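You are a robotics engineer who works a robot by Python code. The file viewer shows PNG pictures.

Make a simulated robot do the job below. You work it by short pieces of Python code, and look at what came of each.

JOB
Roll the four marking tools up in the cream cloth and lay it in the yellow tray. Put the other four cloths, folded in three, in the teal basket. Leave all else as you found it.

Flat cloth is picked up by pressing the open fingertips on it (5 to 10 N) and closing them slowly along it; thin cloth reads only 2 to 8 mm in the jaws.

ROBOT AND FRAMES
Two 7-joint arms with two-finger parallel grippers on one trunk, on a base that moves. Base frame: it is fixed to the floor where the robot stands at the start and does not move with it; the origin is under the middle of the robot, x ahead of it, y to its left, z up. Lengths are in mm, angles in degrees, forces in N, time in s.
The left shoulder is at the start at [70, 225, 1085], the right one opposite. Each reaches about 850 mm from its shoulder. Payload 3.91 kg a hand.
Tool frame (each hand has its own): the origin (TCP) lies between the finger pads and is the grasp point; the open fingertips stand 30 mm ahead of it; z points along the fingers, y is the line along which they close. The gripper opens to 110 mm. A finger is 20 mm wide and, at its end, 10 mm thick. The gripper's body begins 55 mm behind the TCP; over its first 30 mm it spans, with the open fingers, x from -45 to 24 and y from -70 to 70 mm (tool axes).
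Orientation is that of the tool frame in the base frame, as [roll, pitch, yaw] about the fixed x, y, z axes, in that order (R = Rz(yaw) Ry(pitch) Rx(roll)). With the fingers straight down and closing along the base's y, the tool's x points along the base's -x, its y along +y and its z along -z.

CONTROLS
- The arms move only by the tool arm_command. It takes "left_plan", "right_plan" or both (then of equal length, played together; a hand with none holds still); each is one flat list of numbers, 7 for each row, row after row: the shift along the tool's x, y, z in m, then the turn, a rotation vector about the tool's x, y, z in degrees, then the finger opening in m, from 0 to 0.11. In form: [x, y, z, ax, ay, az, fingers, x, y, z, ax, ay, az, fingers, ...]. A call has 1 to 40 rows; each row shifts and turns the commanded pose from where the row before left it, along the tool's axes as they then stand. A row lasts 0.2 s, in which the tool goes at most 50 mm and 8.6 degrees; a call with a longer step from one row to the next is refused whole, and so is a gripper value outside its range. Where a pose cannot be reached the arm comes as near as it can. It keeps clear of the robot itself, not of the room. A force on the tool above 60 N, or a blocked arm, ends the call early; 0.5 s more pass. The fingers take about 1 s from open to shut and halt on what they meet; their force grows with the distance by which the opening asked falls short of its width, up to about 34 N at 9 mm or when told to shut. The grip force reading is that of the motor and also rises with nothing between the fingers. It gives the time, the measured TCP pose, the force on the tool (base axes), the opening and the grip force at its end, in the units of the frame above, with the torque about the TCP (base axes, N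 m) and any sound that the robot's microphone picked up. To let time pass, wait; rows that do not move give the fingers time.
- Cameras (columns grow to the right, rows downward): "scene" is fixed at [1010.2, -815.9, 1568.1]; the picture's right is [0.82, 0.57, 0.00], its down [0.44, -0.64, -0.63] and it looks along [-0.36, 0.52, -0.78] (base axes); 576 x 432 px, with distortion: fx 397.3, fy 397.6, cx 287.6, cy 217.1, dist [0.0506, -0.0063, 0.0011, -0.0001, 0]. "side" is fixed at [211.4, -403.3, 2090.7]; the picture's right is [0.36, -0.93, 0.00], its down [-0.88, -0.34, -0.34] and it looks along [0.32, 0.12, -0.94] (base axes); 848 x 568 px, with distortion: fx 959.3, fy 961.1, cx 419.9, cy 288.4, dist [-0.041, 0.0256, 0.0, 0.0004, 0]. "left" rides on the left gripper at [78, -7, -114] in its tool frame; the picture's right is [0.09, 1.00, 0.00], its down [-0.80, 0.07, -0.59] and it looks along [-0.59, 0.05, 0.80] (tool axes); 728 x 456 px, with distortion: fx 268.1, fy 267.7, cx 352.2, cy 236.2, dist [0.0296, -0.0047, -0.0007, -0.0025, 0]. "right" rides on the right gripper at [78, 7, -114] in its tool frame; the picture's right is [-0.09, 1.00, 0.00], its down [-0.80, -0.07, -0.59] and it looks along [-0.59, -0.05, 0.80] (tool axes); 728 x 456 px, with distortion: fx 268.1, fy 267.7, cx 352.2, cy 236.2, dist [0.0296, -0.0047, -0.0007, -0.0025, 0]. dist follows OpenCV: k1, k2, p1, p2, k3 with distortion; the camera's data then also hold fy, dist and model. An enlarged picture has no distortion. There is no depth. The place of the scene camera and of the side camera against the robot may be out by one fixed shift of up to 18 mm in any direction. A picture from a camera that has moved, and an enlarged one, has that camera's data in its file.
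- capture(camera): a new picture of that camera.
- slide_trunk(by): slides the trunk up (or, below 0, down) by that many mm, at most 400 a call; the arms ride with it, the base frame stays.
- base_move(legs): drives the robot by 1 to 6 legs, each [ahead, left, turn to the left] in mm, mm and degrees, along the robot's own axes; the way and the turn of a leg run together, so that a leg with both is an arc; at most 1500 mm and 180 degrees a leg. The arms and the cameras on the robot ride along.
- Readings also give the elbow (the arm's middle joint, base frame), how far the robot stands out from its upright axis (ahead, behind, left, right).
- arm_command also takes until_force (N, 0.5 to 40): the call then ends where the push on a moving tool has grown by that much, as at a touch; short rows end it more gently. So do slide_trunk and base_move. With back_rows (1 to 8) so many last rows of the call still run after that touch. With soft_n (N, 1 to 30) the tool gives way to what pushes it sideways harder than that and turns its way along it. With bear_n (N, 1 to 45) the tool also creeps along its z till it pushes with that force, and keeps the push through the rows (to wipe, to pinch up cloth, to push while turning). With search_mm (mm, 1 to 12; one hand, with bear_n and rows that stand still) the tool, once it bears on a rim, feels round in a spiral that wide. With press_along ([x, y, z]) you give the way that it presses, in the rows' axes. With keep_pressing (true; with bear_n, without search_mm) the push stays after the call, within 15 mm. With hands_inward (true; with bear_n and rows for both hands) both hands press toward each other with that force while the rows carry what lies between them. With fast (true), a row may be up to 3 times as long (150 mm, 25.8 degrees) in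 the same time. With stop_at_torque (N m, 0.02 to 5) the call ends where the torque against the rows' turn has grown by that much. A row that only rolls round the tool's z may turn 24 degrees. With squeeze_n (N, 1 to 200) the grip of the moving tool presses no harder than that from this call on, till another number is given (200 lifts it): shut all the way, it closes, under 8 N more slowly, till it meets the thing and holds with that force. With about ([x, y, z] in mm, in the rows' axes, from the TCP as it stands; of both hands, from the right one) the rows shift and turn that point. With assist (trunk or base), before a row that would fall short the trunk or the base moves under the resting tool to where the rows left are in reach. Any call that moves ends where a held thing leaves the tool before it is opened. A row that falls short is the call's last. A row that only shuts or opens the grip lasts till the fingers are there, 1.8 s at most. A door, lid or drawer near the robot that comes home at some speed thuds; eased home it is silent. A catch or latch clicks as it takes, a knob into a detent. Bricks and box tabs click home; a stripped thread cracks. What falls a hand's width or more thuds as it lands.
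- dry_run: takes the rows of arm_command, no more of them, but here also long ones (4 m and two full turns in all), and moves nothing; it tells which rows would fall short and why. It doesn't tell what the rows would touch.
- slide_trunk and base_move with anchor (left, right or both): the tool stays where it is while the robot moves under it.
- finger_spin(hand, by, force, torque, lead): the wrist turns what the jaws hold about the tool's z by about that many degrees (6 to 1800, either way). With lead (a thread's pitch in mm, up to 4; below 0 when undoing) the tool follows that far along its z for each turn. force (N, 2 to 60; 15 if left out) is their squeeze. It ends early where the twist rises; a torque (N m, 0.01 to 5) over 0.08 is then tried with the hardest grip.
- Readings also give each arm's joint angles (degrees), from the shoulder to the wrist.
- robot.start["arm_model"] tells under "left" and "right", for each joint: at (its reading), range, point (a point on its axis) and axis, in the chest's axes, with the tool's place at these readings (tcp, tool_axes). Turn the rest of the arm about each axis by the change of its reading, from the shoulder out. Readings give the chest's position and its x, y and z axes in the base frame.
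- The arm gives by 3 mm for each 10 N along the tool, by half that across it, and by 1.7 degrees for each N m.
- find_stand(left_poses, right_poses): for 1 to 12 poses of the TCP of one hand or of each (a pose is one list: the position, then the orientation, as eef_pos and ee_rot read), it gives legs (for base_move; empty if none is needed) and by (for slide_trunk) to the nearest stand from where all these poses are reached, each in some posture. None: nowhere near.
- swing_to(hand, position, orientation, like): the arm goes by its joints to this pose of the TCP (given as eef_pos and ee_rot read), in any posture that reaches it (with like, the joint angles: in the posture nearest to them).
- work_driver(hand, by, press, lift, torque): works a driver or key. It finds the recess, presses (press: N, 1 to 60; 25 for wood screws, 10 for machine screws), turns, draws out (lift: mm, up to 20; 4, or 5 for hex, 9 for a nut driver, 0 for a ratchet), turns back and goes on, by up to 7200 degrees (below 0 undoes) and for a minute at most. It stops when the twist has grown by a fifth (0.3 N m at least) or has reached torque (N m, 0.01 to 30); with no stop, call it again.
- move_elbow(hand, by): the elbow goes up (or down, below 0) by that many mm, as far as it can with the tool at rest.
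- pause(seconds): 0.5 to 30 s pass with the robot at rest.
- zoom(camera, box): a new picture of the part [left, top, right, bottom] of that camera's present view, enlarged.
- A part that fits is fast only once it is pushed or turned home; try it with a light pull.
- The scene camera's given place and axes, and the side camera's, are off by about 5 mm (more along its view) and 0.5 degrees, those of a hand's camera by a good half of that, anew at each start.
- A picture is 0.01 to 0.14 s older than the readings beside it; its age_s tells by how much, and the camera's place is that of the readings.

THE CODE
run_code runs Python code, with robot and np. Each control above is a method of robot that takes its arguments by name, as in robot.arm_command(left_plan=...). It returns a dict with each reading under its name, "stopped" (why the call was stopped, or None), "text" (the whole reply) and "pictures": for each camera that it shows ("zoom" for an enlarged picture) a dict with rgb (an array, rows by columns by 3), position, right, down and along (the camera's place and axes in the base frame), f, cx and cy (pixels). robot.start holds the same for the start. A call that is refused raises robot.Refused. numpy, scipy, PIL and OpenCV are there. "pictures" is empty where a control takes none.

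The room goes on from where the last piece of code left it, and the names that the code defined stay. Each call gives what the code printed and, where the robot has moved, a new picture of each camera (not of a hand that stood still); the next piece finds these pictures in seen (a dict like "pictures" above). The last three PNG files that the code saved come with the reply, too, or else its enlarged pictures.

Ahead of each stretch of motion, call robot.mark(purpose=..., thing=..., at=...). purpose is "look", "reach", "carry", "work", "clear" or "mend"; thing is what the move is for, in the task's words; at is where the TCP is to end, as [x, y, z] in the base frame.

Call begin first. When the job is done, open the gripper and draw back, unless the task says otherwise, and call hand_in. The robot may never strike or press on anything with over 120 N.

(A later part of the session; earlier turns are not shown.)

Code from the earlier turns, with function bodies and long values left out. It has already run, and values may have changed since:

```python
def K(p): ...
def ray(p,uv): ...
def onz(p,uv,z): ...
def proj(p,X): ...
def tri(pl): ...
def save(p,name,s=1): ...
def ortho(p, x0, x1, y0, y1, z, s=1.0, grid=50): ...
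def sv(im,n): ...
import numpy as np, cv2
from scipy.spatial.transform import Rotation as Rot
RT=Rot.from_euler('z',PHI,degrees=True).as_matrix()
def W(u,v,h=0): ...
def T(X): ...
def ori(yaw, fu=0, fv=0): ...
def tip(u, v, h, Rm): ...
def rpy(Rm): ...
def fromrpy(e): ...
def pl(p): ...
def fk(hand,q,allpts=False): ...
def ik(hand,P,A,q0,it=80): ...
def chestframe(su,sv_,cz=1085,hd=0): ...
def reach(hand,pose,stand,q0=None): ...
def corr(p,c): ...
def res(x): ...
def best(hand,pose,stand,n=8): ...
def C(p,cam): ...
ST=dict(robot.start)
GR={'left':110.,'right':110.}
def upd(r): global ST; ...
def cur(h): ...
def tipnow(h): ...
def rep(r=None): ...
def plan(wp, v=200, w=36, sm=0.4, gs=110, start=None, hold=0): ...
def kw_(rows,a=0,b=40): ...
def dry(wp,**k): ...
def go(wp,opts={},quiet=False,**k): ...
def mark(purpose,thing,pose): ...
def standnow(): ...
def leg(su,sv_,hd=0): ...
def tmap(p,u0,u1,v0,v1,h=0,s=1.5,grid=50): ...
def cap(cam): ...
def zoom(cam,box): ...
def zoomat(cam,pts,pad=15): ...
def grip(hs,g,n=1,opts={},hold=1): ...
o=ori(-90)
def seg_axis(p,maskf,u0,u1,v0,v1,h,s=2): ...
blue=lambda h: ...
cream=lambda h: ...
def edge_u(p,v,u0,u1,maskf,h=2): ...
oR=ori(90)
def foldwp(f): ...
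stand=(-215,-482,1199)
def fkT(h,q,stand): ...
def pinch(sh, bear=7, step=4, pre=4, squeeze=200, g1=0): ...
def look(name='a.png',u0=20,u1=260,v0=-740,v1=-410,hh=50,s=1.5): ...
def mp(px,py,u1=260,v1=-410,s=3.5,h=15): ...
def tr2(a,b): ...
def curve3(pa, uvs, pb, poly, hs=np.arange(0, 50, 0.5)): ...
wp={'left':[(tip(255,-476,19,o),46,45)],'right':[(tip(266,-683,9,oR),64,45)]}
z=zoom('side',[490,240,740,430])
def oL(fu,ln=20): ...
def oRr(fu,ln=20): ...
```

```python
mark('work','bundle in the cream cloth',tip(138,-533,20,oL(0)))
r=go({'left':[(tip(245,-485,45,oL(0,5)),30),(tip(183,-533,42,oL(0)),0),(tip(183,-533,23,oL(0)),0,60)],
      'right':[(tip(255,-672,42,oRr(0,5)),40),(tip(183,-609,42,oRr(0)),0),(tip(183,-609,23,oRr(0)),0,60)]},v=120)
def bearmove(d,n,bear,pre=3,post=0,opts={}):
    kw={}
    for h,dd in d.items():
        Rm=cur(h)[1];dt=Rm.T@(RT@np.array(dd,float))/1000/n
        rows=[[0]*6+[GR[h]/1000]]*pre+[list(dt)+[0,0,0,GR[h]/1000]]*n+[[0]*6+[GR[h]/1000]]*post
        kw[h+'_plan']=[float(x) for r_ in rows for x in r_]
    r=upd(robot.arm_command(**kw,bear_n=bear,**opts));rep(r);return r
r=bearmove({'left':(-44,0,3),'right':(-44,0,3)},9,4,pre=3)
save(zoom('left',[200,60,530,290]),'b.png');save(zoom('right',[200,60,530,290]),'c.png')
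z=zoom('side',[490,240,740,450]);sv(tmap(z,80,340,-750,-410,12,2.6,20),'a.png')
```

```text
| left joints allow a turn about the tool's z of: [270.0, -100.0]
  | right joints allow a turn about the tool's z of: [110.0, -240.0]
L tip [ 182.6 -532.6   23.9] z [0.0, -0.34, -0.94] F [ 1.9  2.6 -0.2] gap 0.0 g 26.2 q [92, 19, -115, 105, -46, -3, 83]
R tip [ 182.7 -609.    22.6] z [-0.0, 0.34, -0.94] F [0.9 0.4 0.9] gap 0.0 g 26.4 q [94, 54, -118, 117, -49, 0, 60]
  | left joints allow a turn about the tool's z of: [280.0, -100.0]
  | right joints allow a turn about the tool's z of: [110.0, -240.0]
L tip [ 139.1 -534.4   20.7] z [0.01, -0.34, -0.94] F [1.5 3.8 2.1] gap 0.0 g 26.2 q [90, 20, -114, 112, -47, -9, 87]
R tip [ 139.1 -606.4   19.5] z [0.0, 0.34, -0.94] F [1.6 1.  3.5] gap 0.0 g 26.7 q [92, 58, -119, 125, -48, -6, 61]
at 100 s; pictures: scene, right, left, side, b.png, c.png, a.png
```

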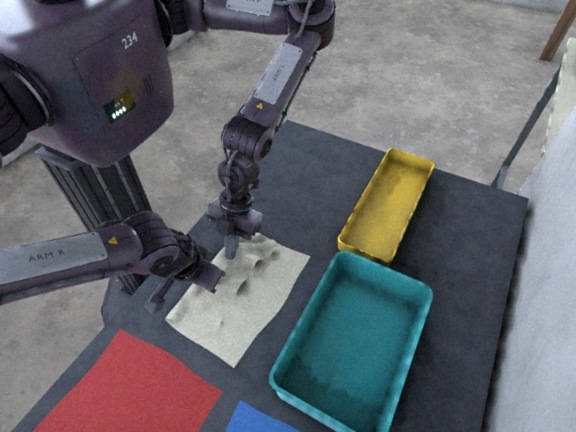

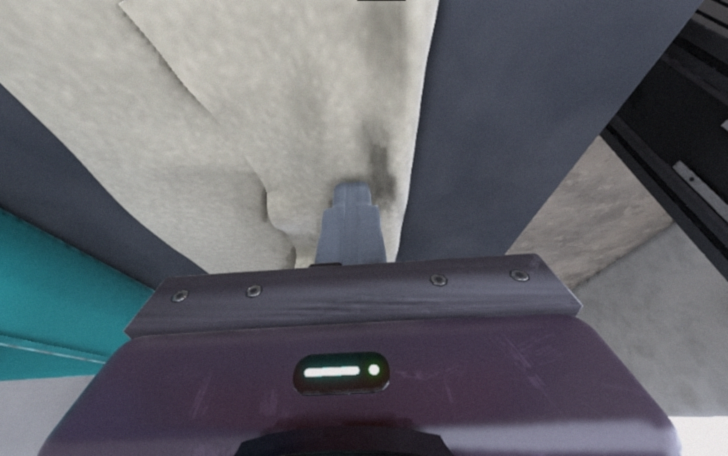

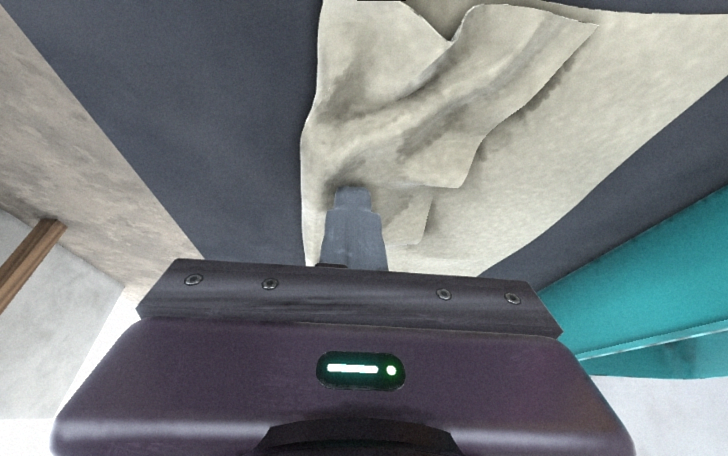

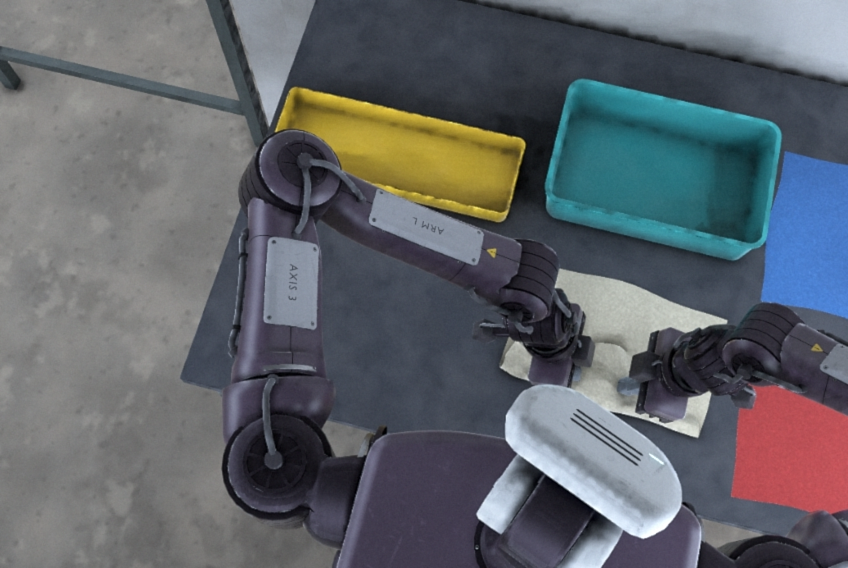

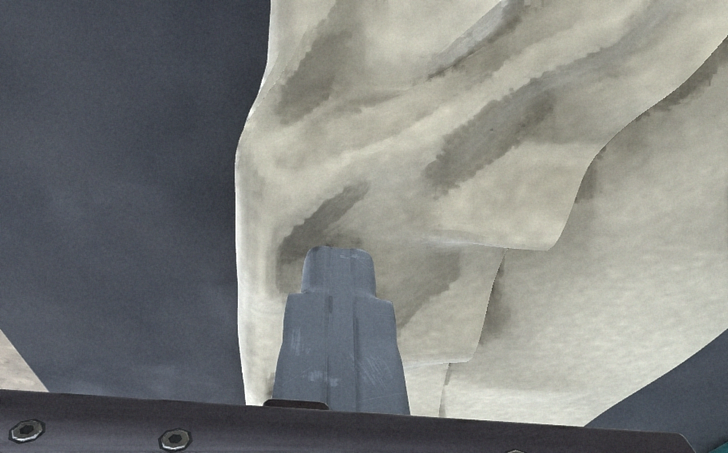

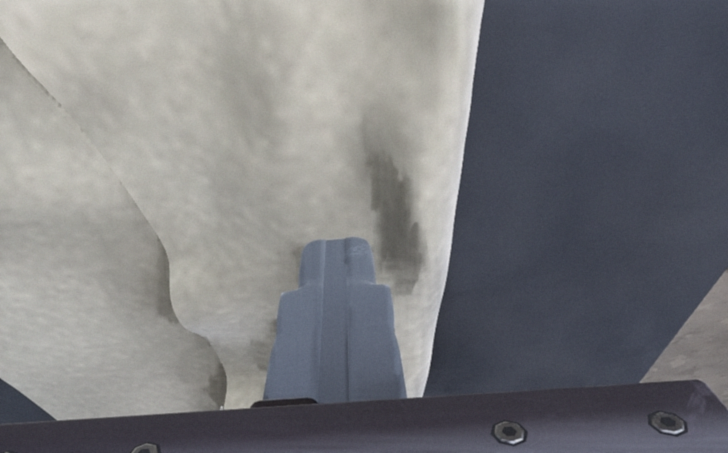

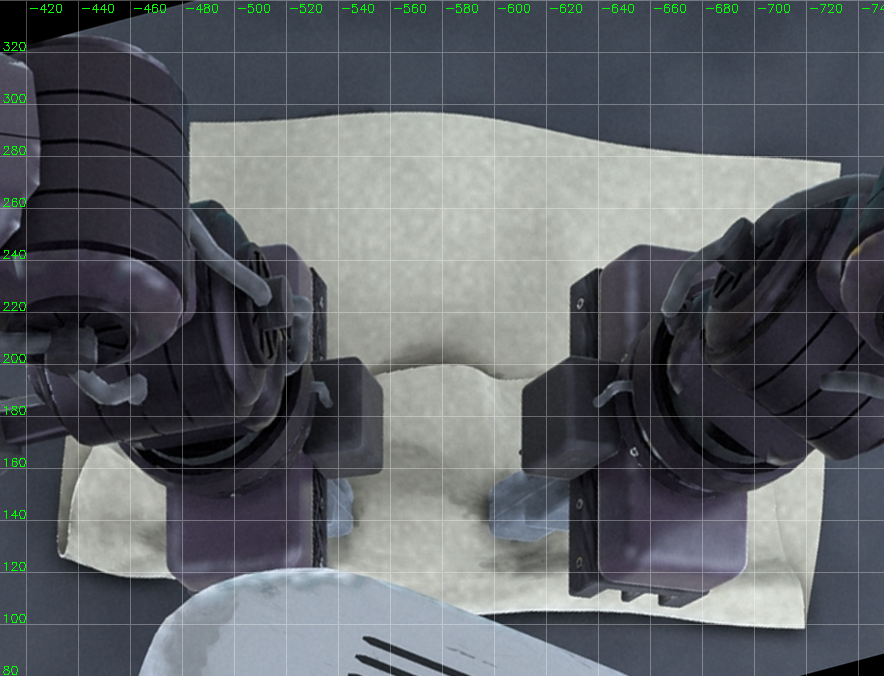

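```python
mark('reach','bundle in the cream cloth',tip(133,-533,32,oL(0)))
r=go({'left':[(tip(138,-533,34,oL(0)),0,60),(tip(133,-533,34,oL(0)),76)],'right':[(tip(138,-608,34,oRr(0)),0,60),(tip(133,-609,34,oRr(0)),76)]},v=100)
save(zoom('left',[200,0,530,290]),'b.png');save(zoom('right',[200,0,530,290]),'c.png')
look('a.png',80,310,-740,-420)
```

```text
| left joints allow a turn about the tool's z of: [280.0, -90.0]
  | right joints allow a turn about the tool's z of: [110.0, -240.0]
L tip [ 133.  -533.6   33.8] z [0.0, -0.34, -0.94] F [ 1.4  3.5 -1.4] gap 75.7 g 0.1 q [91, 20, -113, 114, -49, -8, 89]
R tip [ 133.3 -608.8   32.8] z [0.0, 0.34, -0.94] F [ 0.2 -0.2  1. ] gap 76.6 g 0.0 q [93, 60, -118, 127, -50, -5, 62]
at 101 s; pictures: scene, right, left, side, b.png, c.png, a.png
```

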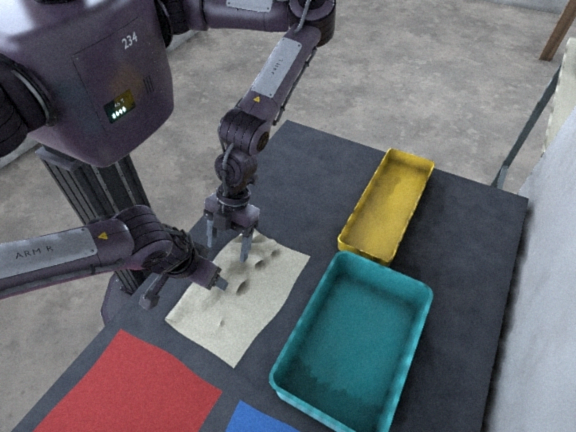

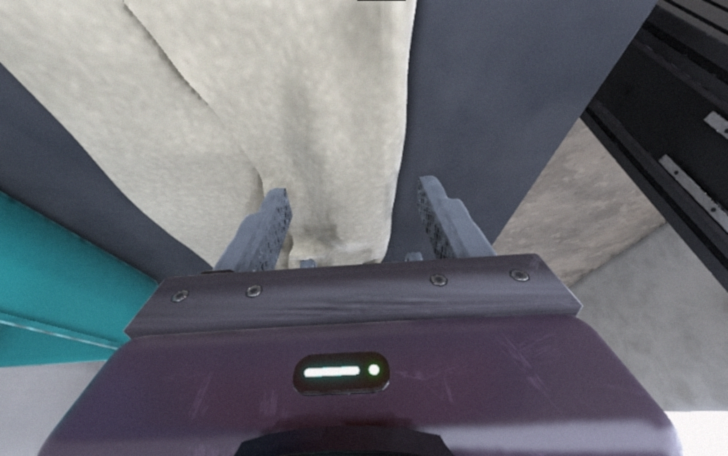

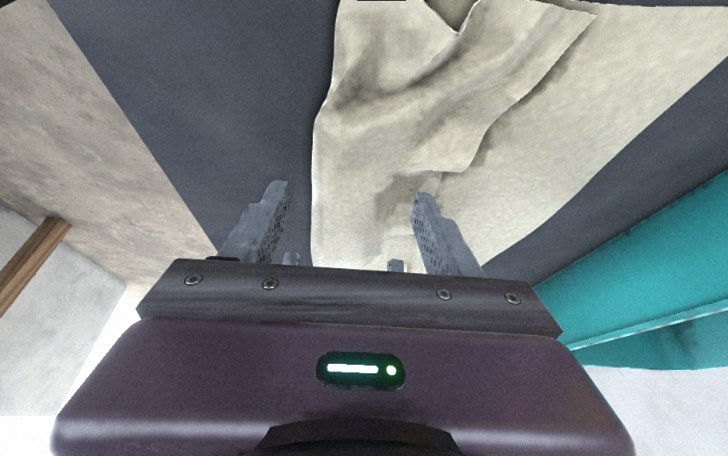

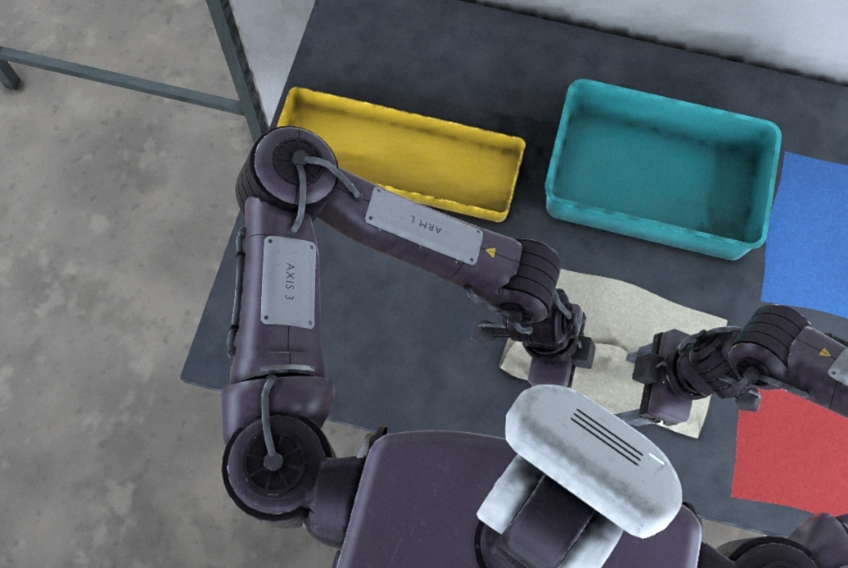

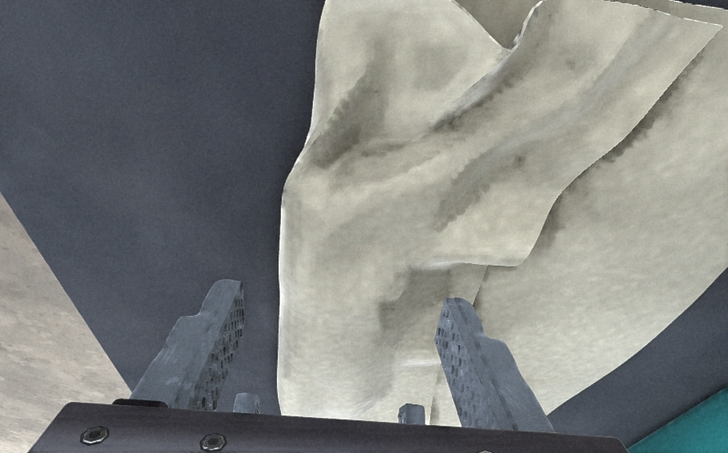

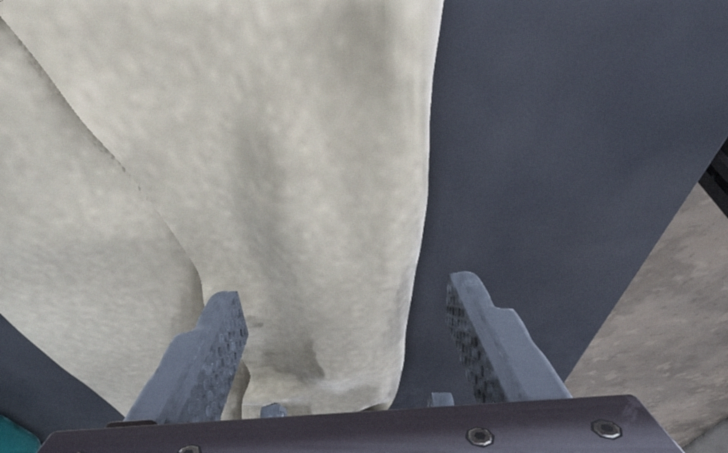

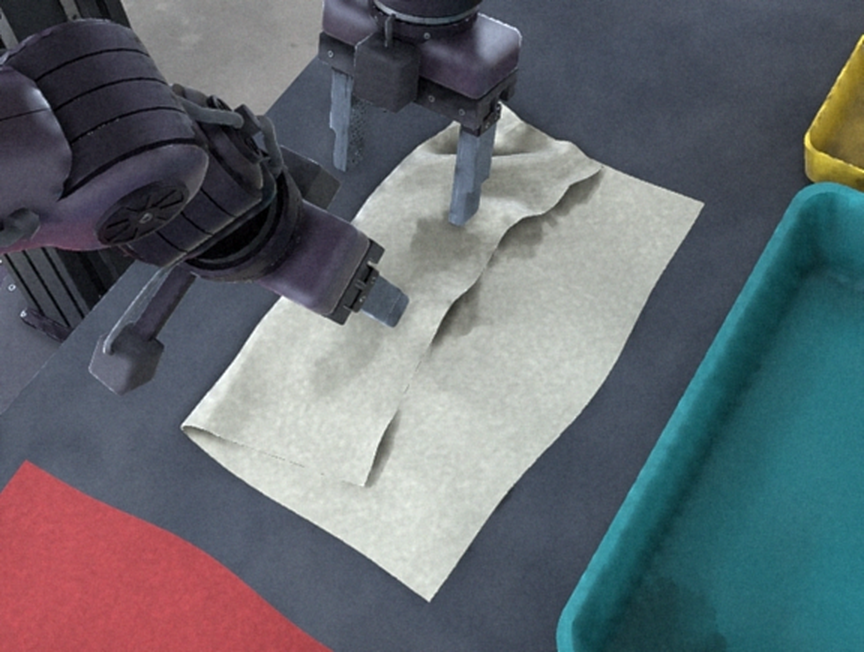

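```python
mark('work','bundle in the cream cloth',tip(134,-533,8.5,oL(0)))
r=go({'left':[(tip(134,-533,8.5,oL(0)),76,50)],'right':[(tip(133,-609,8.5,oRr(0)),76,50)]})
r=grip(['left','right'],0,opts=dict(squeeze_n=12),hold=2);rep(r)
save(zoom('left',[200,0,530,290]),'b.png');save(zoom('right',[200,0,530,290]),'c.png')
look('a.png',80,310,-740,-420)
```

```text
| left joints allow a turn about the tool's z of: [280.0, -100.0]
  | right joints allow a turn about the tool's z of: [110.0, -240.0]
L tip [ 133.6 -533.4    7.6] z [0.0, -0.35, -0.94] F [-0.3  2.9  0.5] gap 75.7 g 0.0 q [88, 20, -115, 112, -46, -10, 86]
R tip [ 132.5 -609.     8.7] z [-0.0, 0.34, -0.94] F [1.5 1.1 1.1] gap 76.6 g 0.2 q [90, 59, -119, 125, -47, -7, 59]
  | left joints allow a turn about the tool's z of: [280.0, -100.0]
  | right joints allow a turn about the tool's z of: [110.0, -240.0]
L tip [ 134.1 -533.2    9.2] z [0.0, -0.35, -0.94] F [-0.   3.3  2.6] gap 23.8 g 10.7 q [89, 20, -116, 112, -45, -10, 86]
R tip [ 133.9 -609.1    9.9] z [0.01, 0.35, -0.94] F [2.5 0.3 3.9] gap 23.5 g 9.7 q [90, 59, -119, 125, -47, -7, 59]
at 108 s; pictures: scene, right, left, side, b.png, c.png, a.png
```

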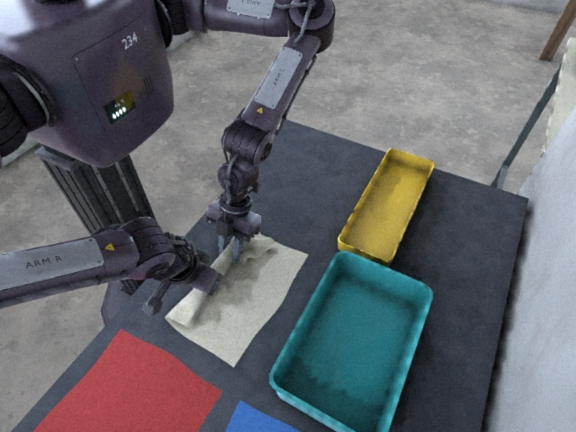

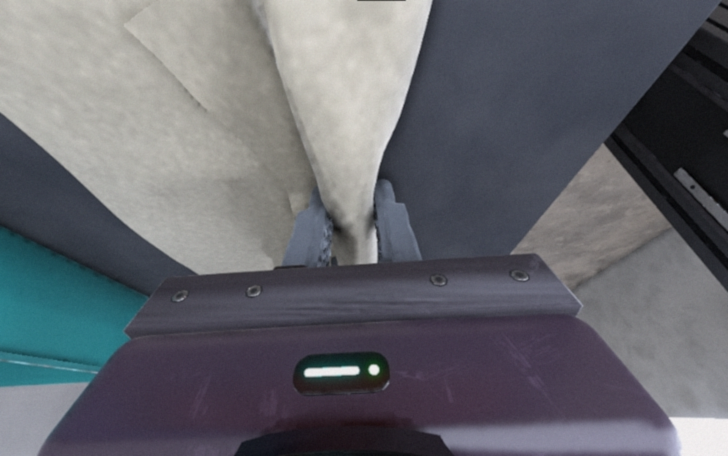

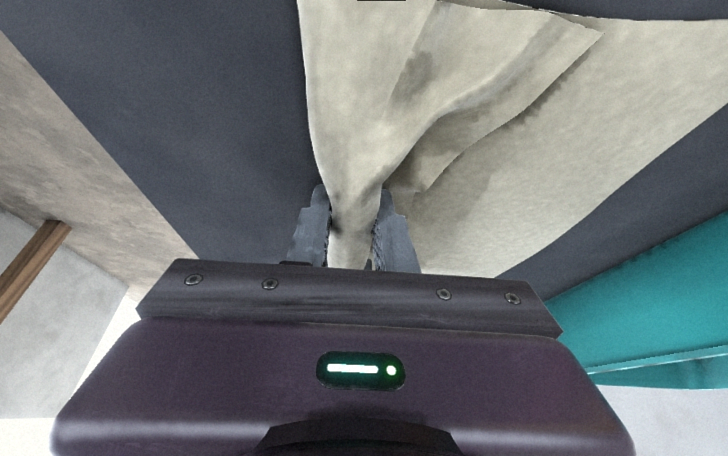

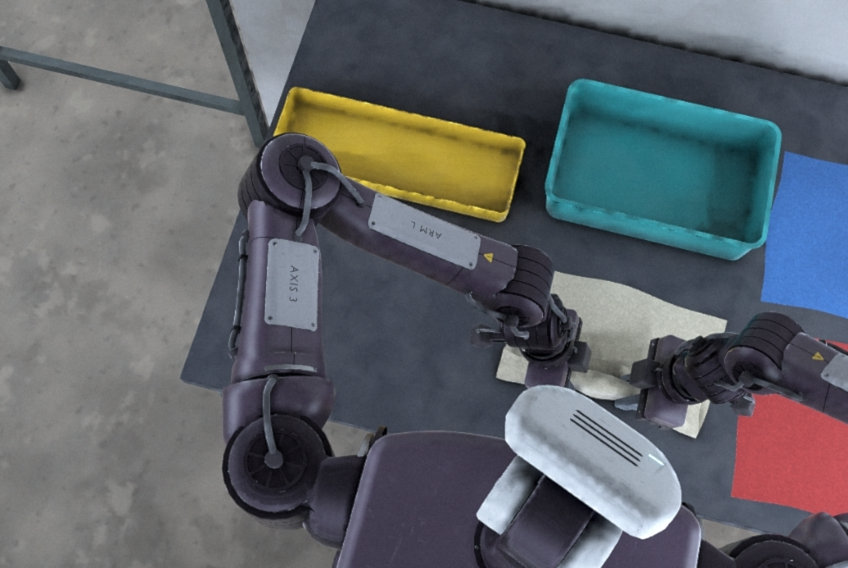

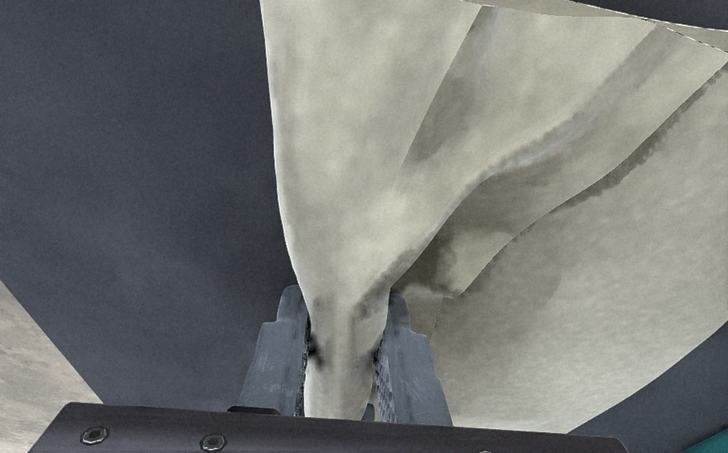

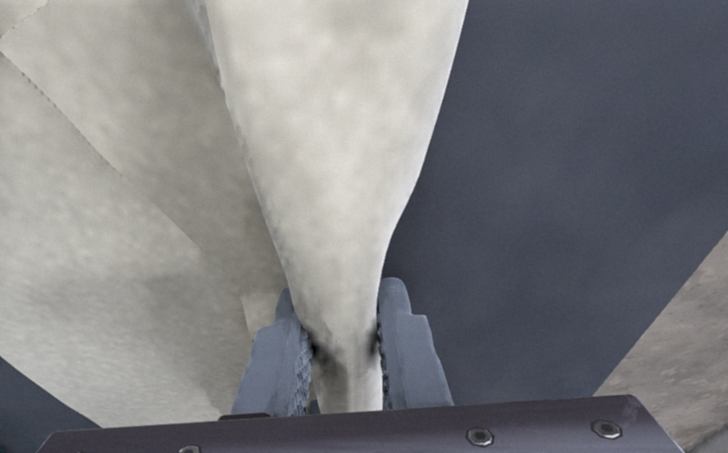

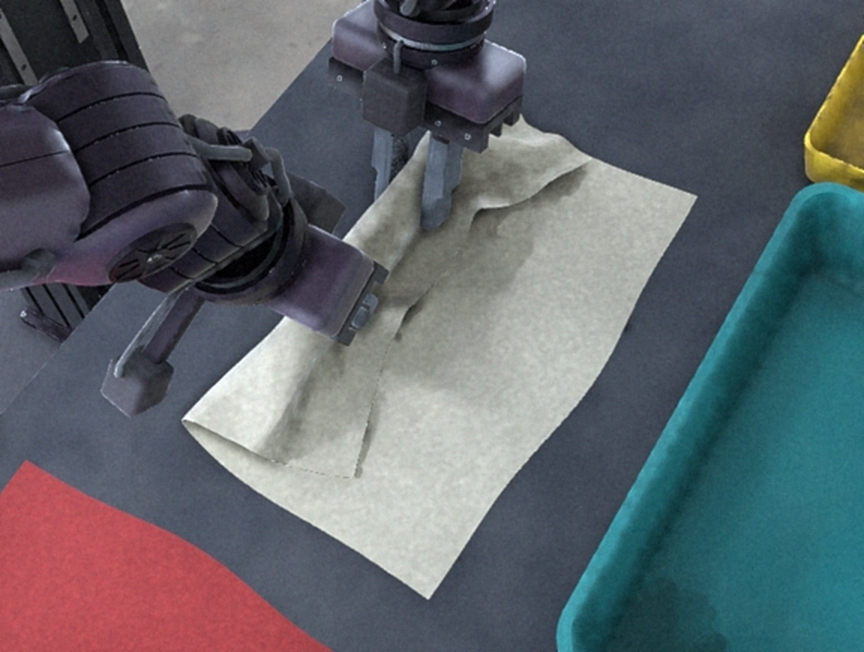

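```python
def arc(hand,f0,f1,uc,hc,v,rad,g,n=5,dep=0):
    # turn about a pivot lying `rad` to the front (+) of the fingertip centre and `dep` up the fingers; pivot at (uc,hc)
    out=[]
    for f in np.linspace(f0,f1,n+1)[1:]:
        a=np.radians(f);y=np.array([np.cos(a),np.sin(a)]);zd=np.array([np.sin(a),-np.cos(a)])
        c=np.array([uc,hc])-rad*y+dep*zd
        out.append((tip(c[0],v,c[1],(oL if hand=='left' else oRr)(f)),g))
    return out
mark('work','roll of the cream cloth',tip(141,-533,24,oL(-50)))
wp={'left':arc('left',0,-50,153,9.5,-533,19,0),'right':arc('right',0,-50,153,9.8,-609,19,0)}
r=go(wp,w=28)
save(zoom('left',[200,0,530,290]),'b.png');save(zoom('right',[200,0,530,290]),'c.png')
save(zoom('side',[480,250,750,460]),'a.png')
```

```text
| left joints allow a turn about the tool's z of: [290.0, -110.0]
  | right joints allow a turn about the tool's z of: [120.0, -240.0]
L tip [ 141.2 -532.9   23.8] z [-0.72, -0.35, -0.6] F [1.5 3.9 2.8] gap 22.9 g 9.9 q [83, 4, -118, 65, -62, 58, 73]
R tip [ 139.6 -608.5   23.2] z [-0.72, 0.34, -0.6] F [ 0.9 -0.4 -1.2] gap 22.6 g 10.5 q [87, 27, -125, 77, -72, 56, 52]
at 112 s; pictures: scene, right, left, side, b.png, c.png, a.png
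```

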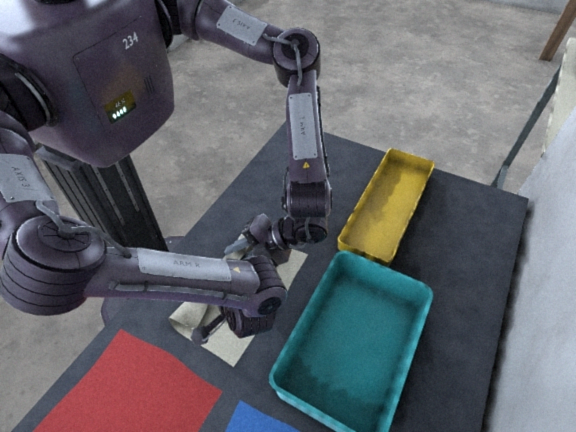

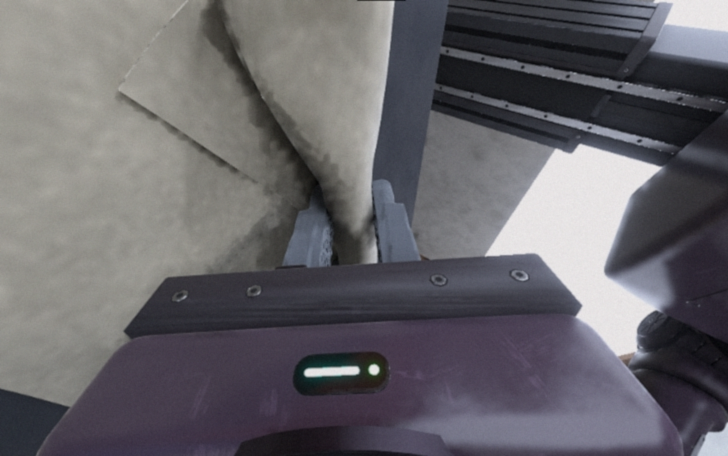

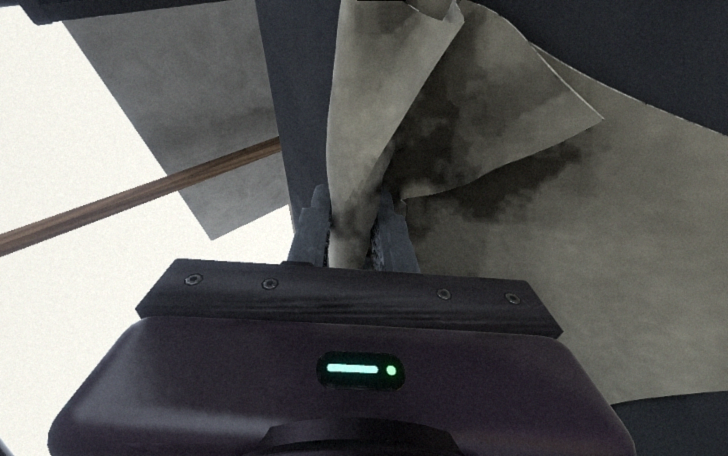

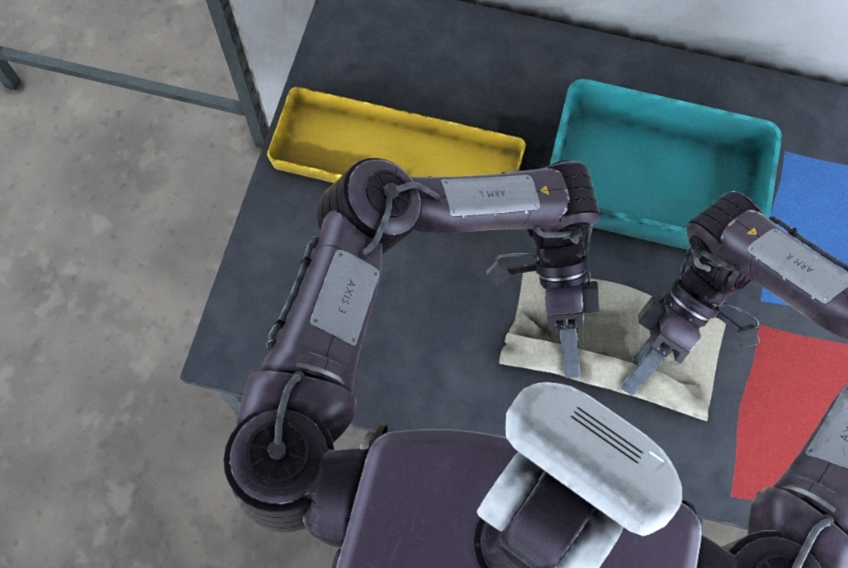

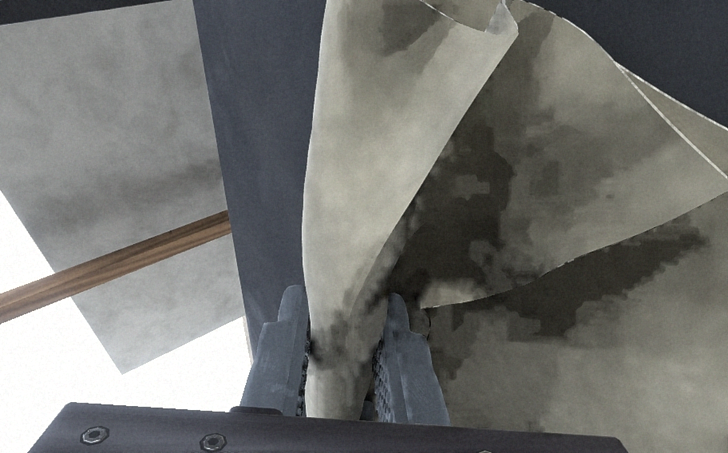

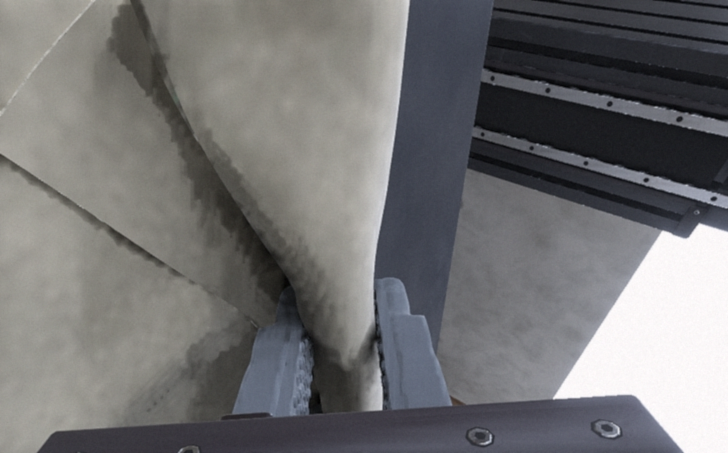

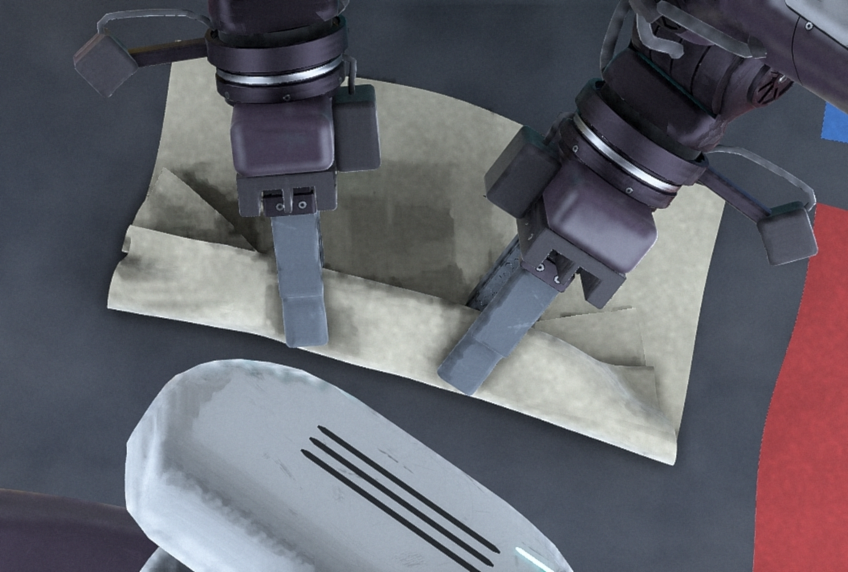

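```python
VH={'left':-533,'right':-609}
def rp(hand,f,B,d,off=0):
    a=np.radians(f);y=np.array([np.cos(a),np.sin(a)]);zd=np.array([np.sin(a),-np.cos(a)])
    c=np.array(B,float)+d*zd+off*y
    return tip(c[0],VH[hand],c[1],(oL if hand=='left' else oRr)(f))
B=(154,38)
lw=[(rp('left',-50,B,16,-7),42),(rp('left',-25,B,8,-3),58),(rp('left',5,B,6),60),(rp('left',35,B,13),56)]
hold=rp('right',-50,B,18)
wp={'left':lw,'right':[(hold,0)]*4}
dry(wp,w=38)
mark('work','roll of the cream cloth',lw[-1][0])
r=go(wp,w=38,gs=50)
save(zoom('left',[200,0,530,290]),'b.png');save(zoom('right',[200,0,530,290]),'c.png')
```

```text
dry 16 rows: every row is in reach
  | left joints allow a turn about the tool's z of: [100.0, -260.0]
  | right joints allow a turn about the tool's z of: [120.0, -240.0]
L tip [ 160.5 -532.4   27. ] z [0.54, -0.34, -0.77] F [-0.1  2.7 -0.6] gap 57.7 g 0.5 q [90, 12, -124, 122, -41, -55, 86]
R tip [ 139.6 -609.2   26.3] z [-0.72, 0.34, -0.61] F [ 0.2  0.5 -1. ] gap 21.8 g 9.6 q [88, 27, -124, 78, -72, 56, 52]
at 116 s; pictures: scene, right, left, side, b.png, c.png
```

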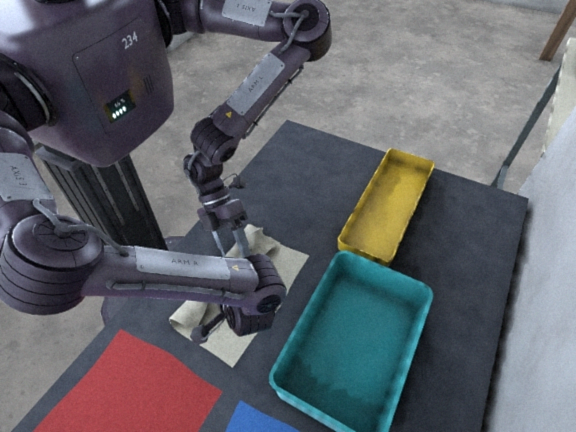

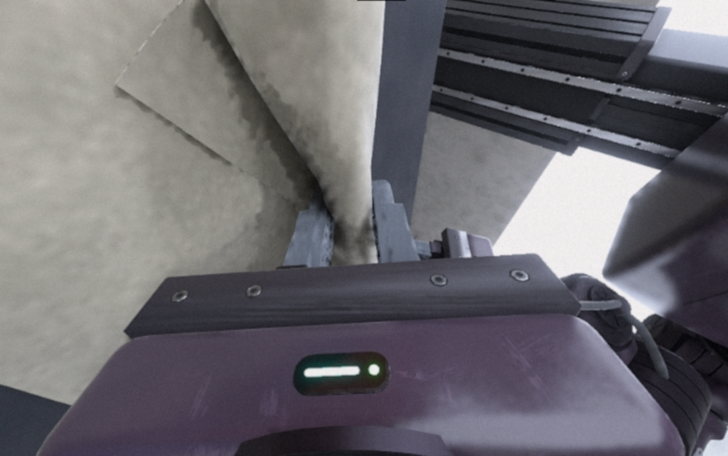

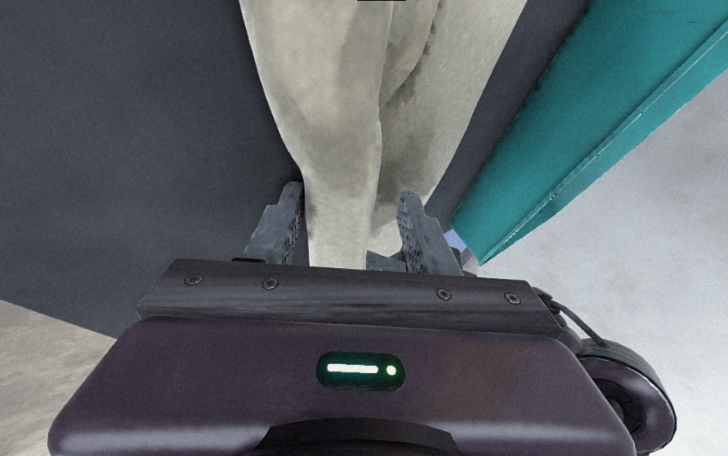

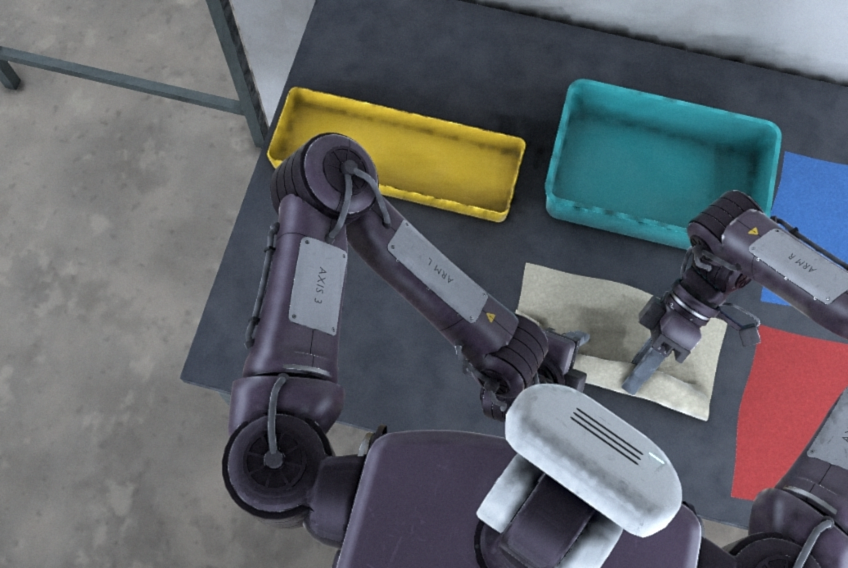

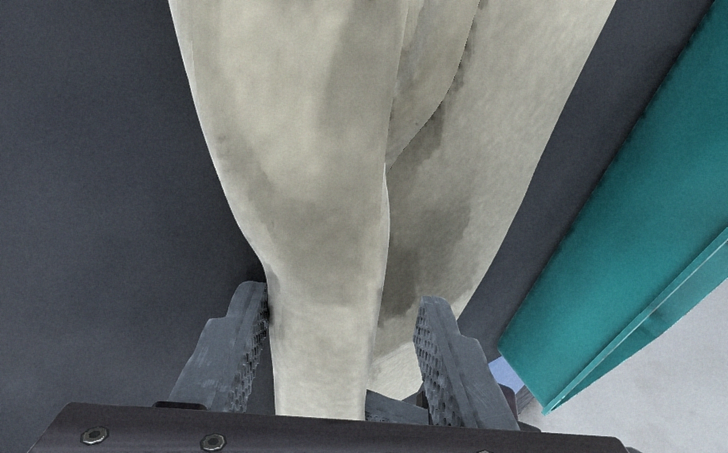

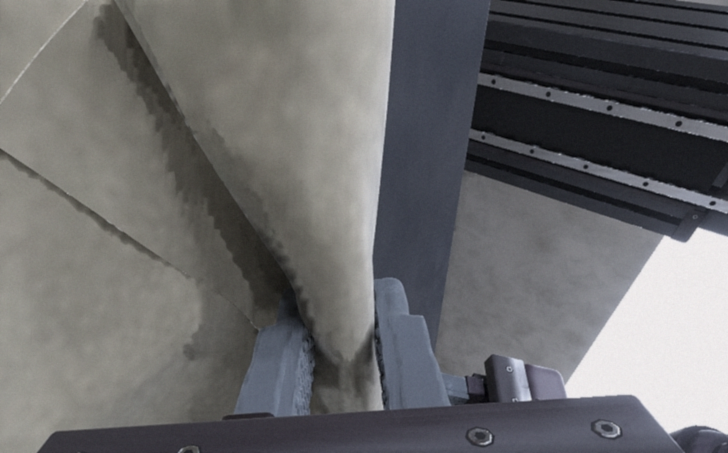

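```python
r=grip('left',0,hold=1);print(ST['left_finger_gap'],ST['right_finger_gap'])
r=go({'right':[(rp('right',-50,B,16,-7),42)]},gs=50,hold=1)
save(zoom('left',[200,0,530,290]),'b.png');save(zoom('right',[200,0,530,290]),'c.png')
```

```text
29.6 17.7
  | right joints allow a turn about the tool's z of: [120.0, -240.0]
L tip [ 160.5 -532.5   26.9] z [0.54, -0.34, -0.77] F [ 0.8  2.9 -1.4] gap 17.7 g 9.7 q [90, 12, -123, 122, -42, -55, 86]
R tip [ 136.6 -608.5   33.2] z [-0.72, 0.34, -0.61] F [-1.1 -0.3 -1.3] gap 41.8 g 0.6 q [88, 29, -123, 80, -72, 55, 53]
at 121 s; pictures: scene, right, left, side, b.png, c.png
```

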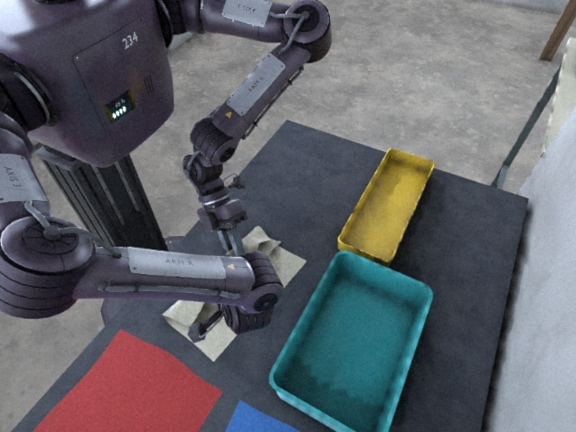

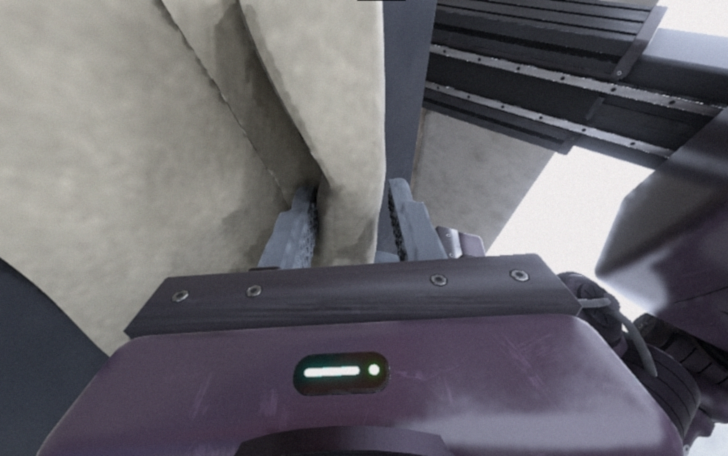

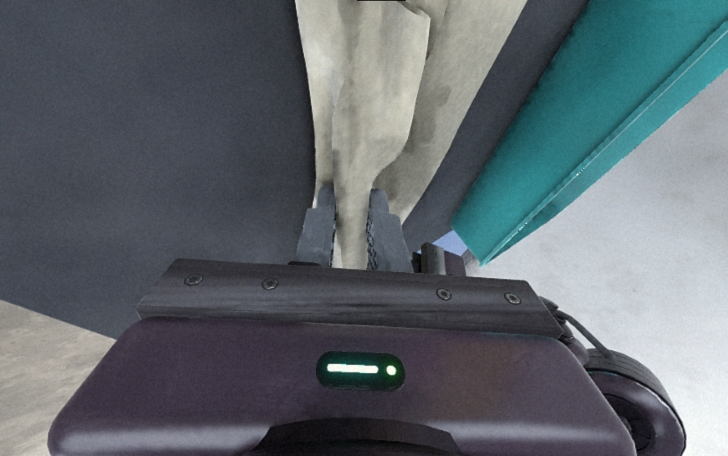

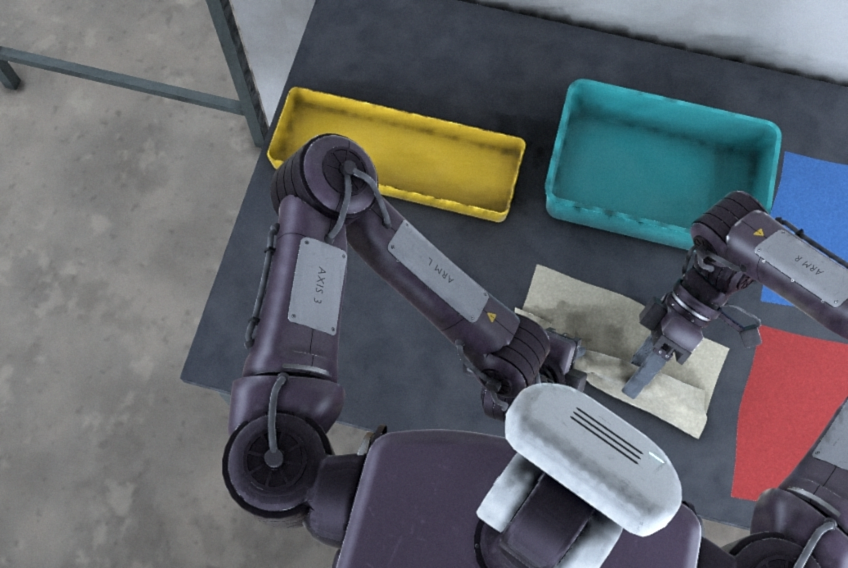

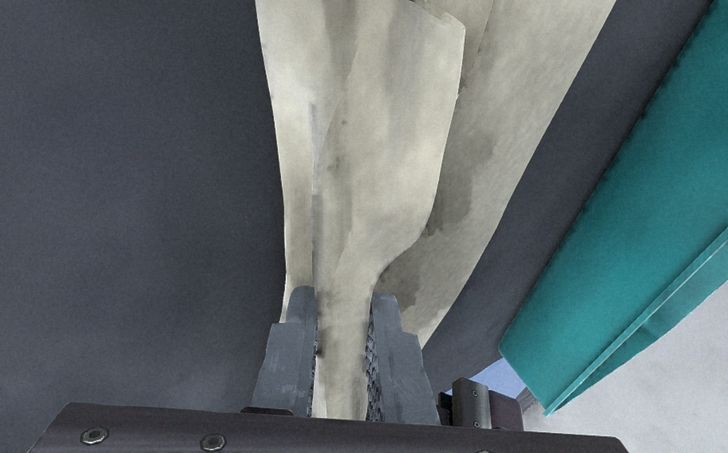

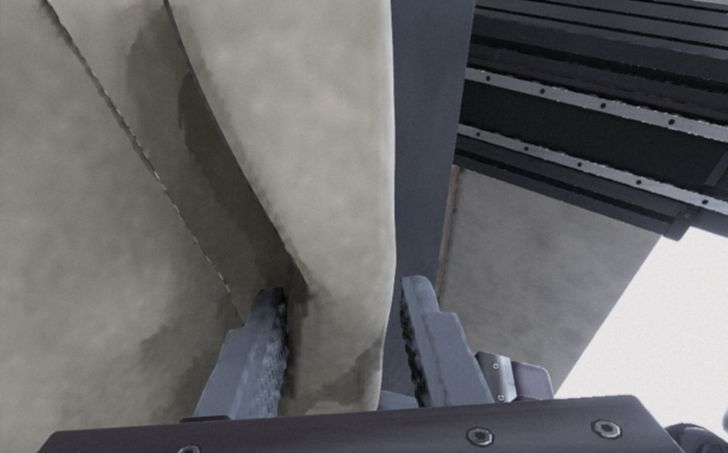

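```python
look('a.png',80,310,-740,-420)
z=zoom('side',[490,250,740,450]);sv(tmap(z,80,320,-750,-410,12,2.8,20),'b.png')
save(zoom('left',[250,0,460,200]),'c.png')
```

```text
at 121 s; pictures: a.png, b.png, c.png
```

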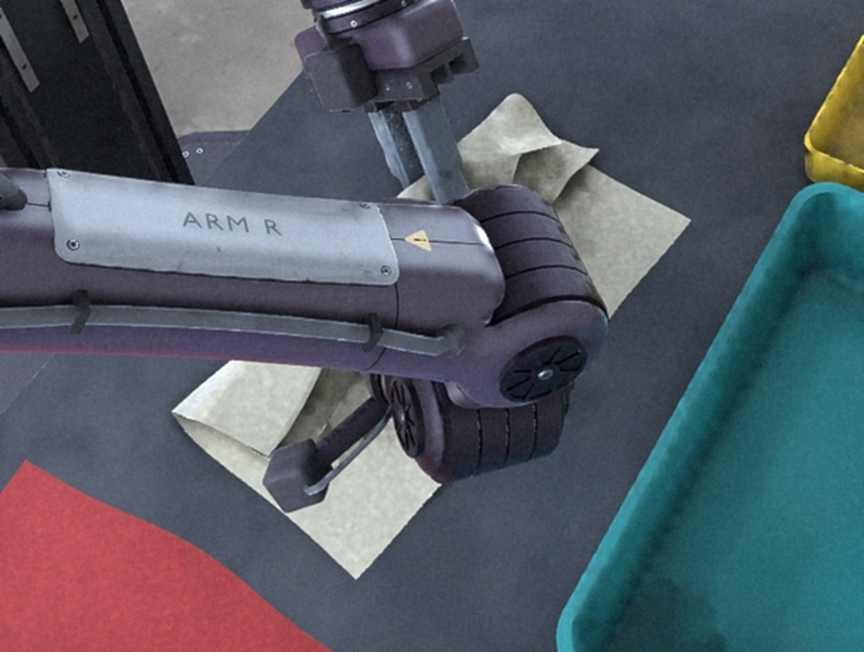

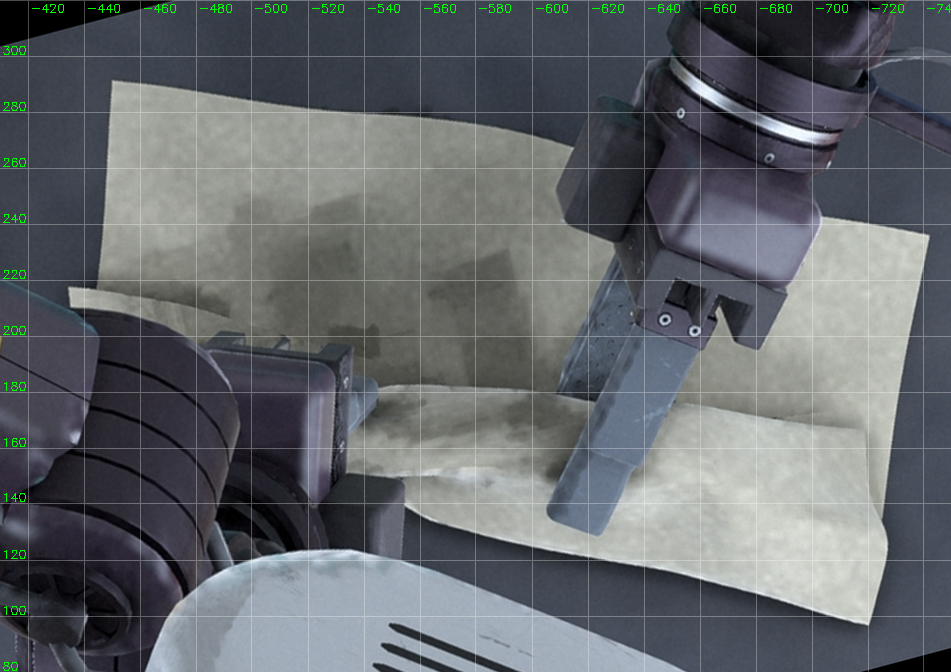

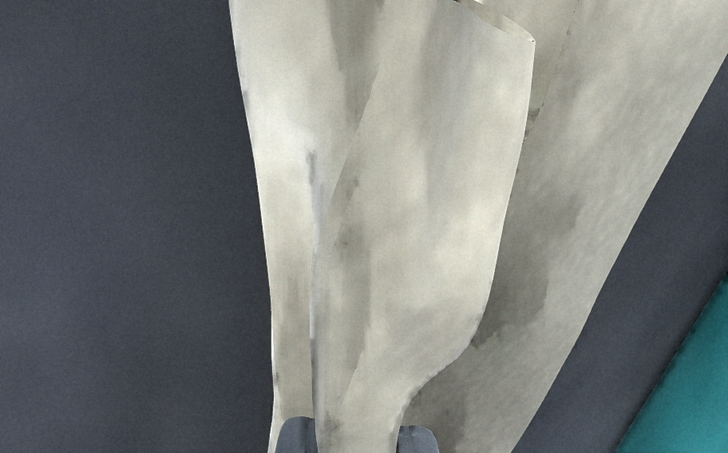

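```python
def tp(hand,u,h,f,dv=0): return tip(u,VH[hand]+dv,h,(oL if hand=='left' else oRr)(f))
mark('work','roll of the cream cloth',tp('left',163,12,-10))
wp={'left':[(tp('left',163,20,18),0),(tp('left',165,13,0),0),(tp('left',164,15,-15),0)],
    'right':[(tp('right',152,44,-42),52),(tp('right',152,46,-22),74),(tp('right',147,42,0),90)]}
r=go(wp,w=32,gs=60)
save(zoom('left',[200,0,530,290]),'b.png');save(zoom('right',[200,0,530,290]),'c.png');look('a.png',80,310,-740,-420)
```

```text
| left joints allow a turn about the tool's z of: [280.0, -100.0]
  | right joints allow a turn about the tool's z of: [110.0, -240.0]
L tip [ 165.8 -534.    18.1] z [-0.23, -0.35, -0.91] F [2.8 1.6 6.2] gap 17.7 g 10.7 q [88, 18, -112, 97, -50, 14, 82]
R tip [ 147.  -608.9   42.1] z [-0.01, 0.35, -0.94] F [ 0.8 -0.1  0.5] gap 89.9 g 0.2 q [95, 59, -117, 126, -51, -2, 62]
at 124 s; pictures: scene, right, left, side, b.png, c.png, a.png
```

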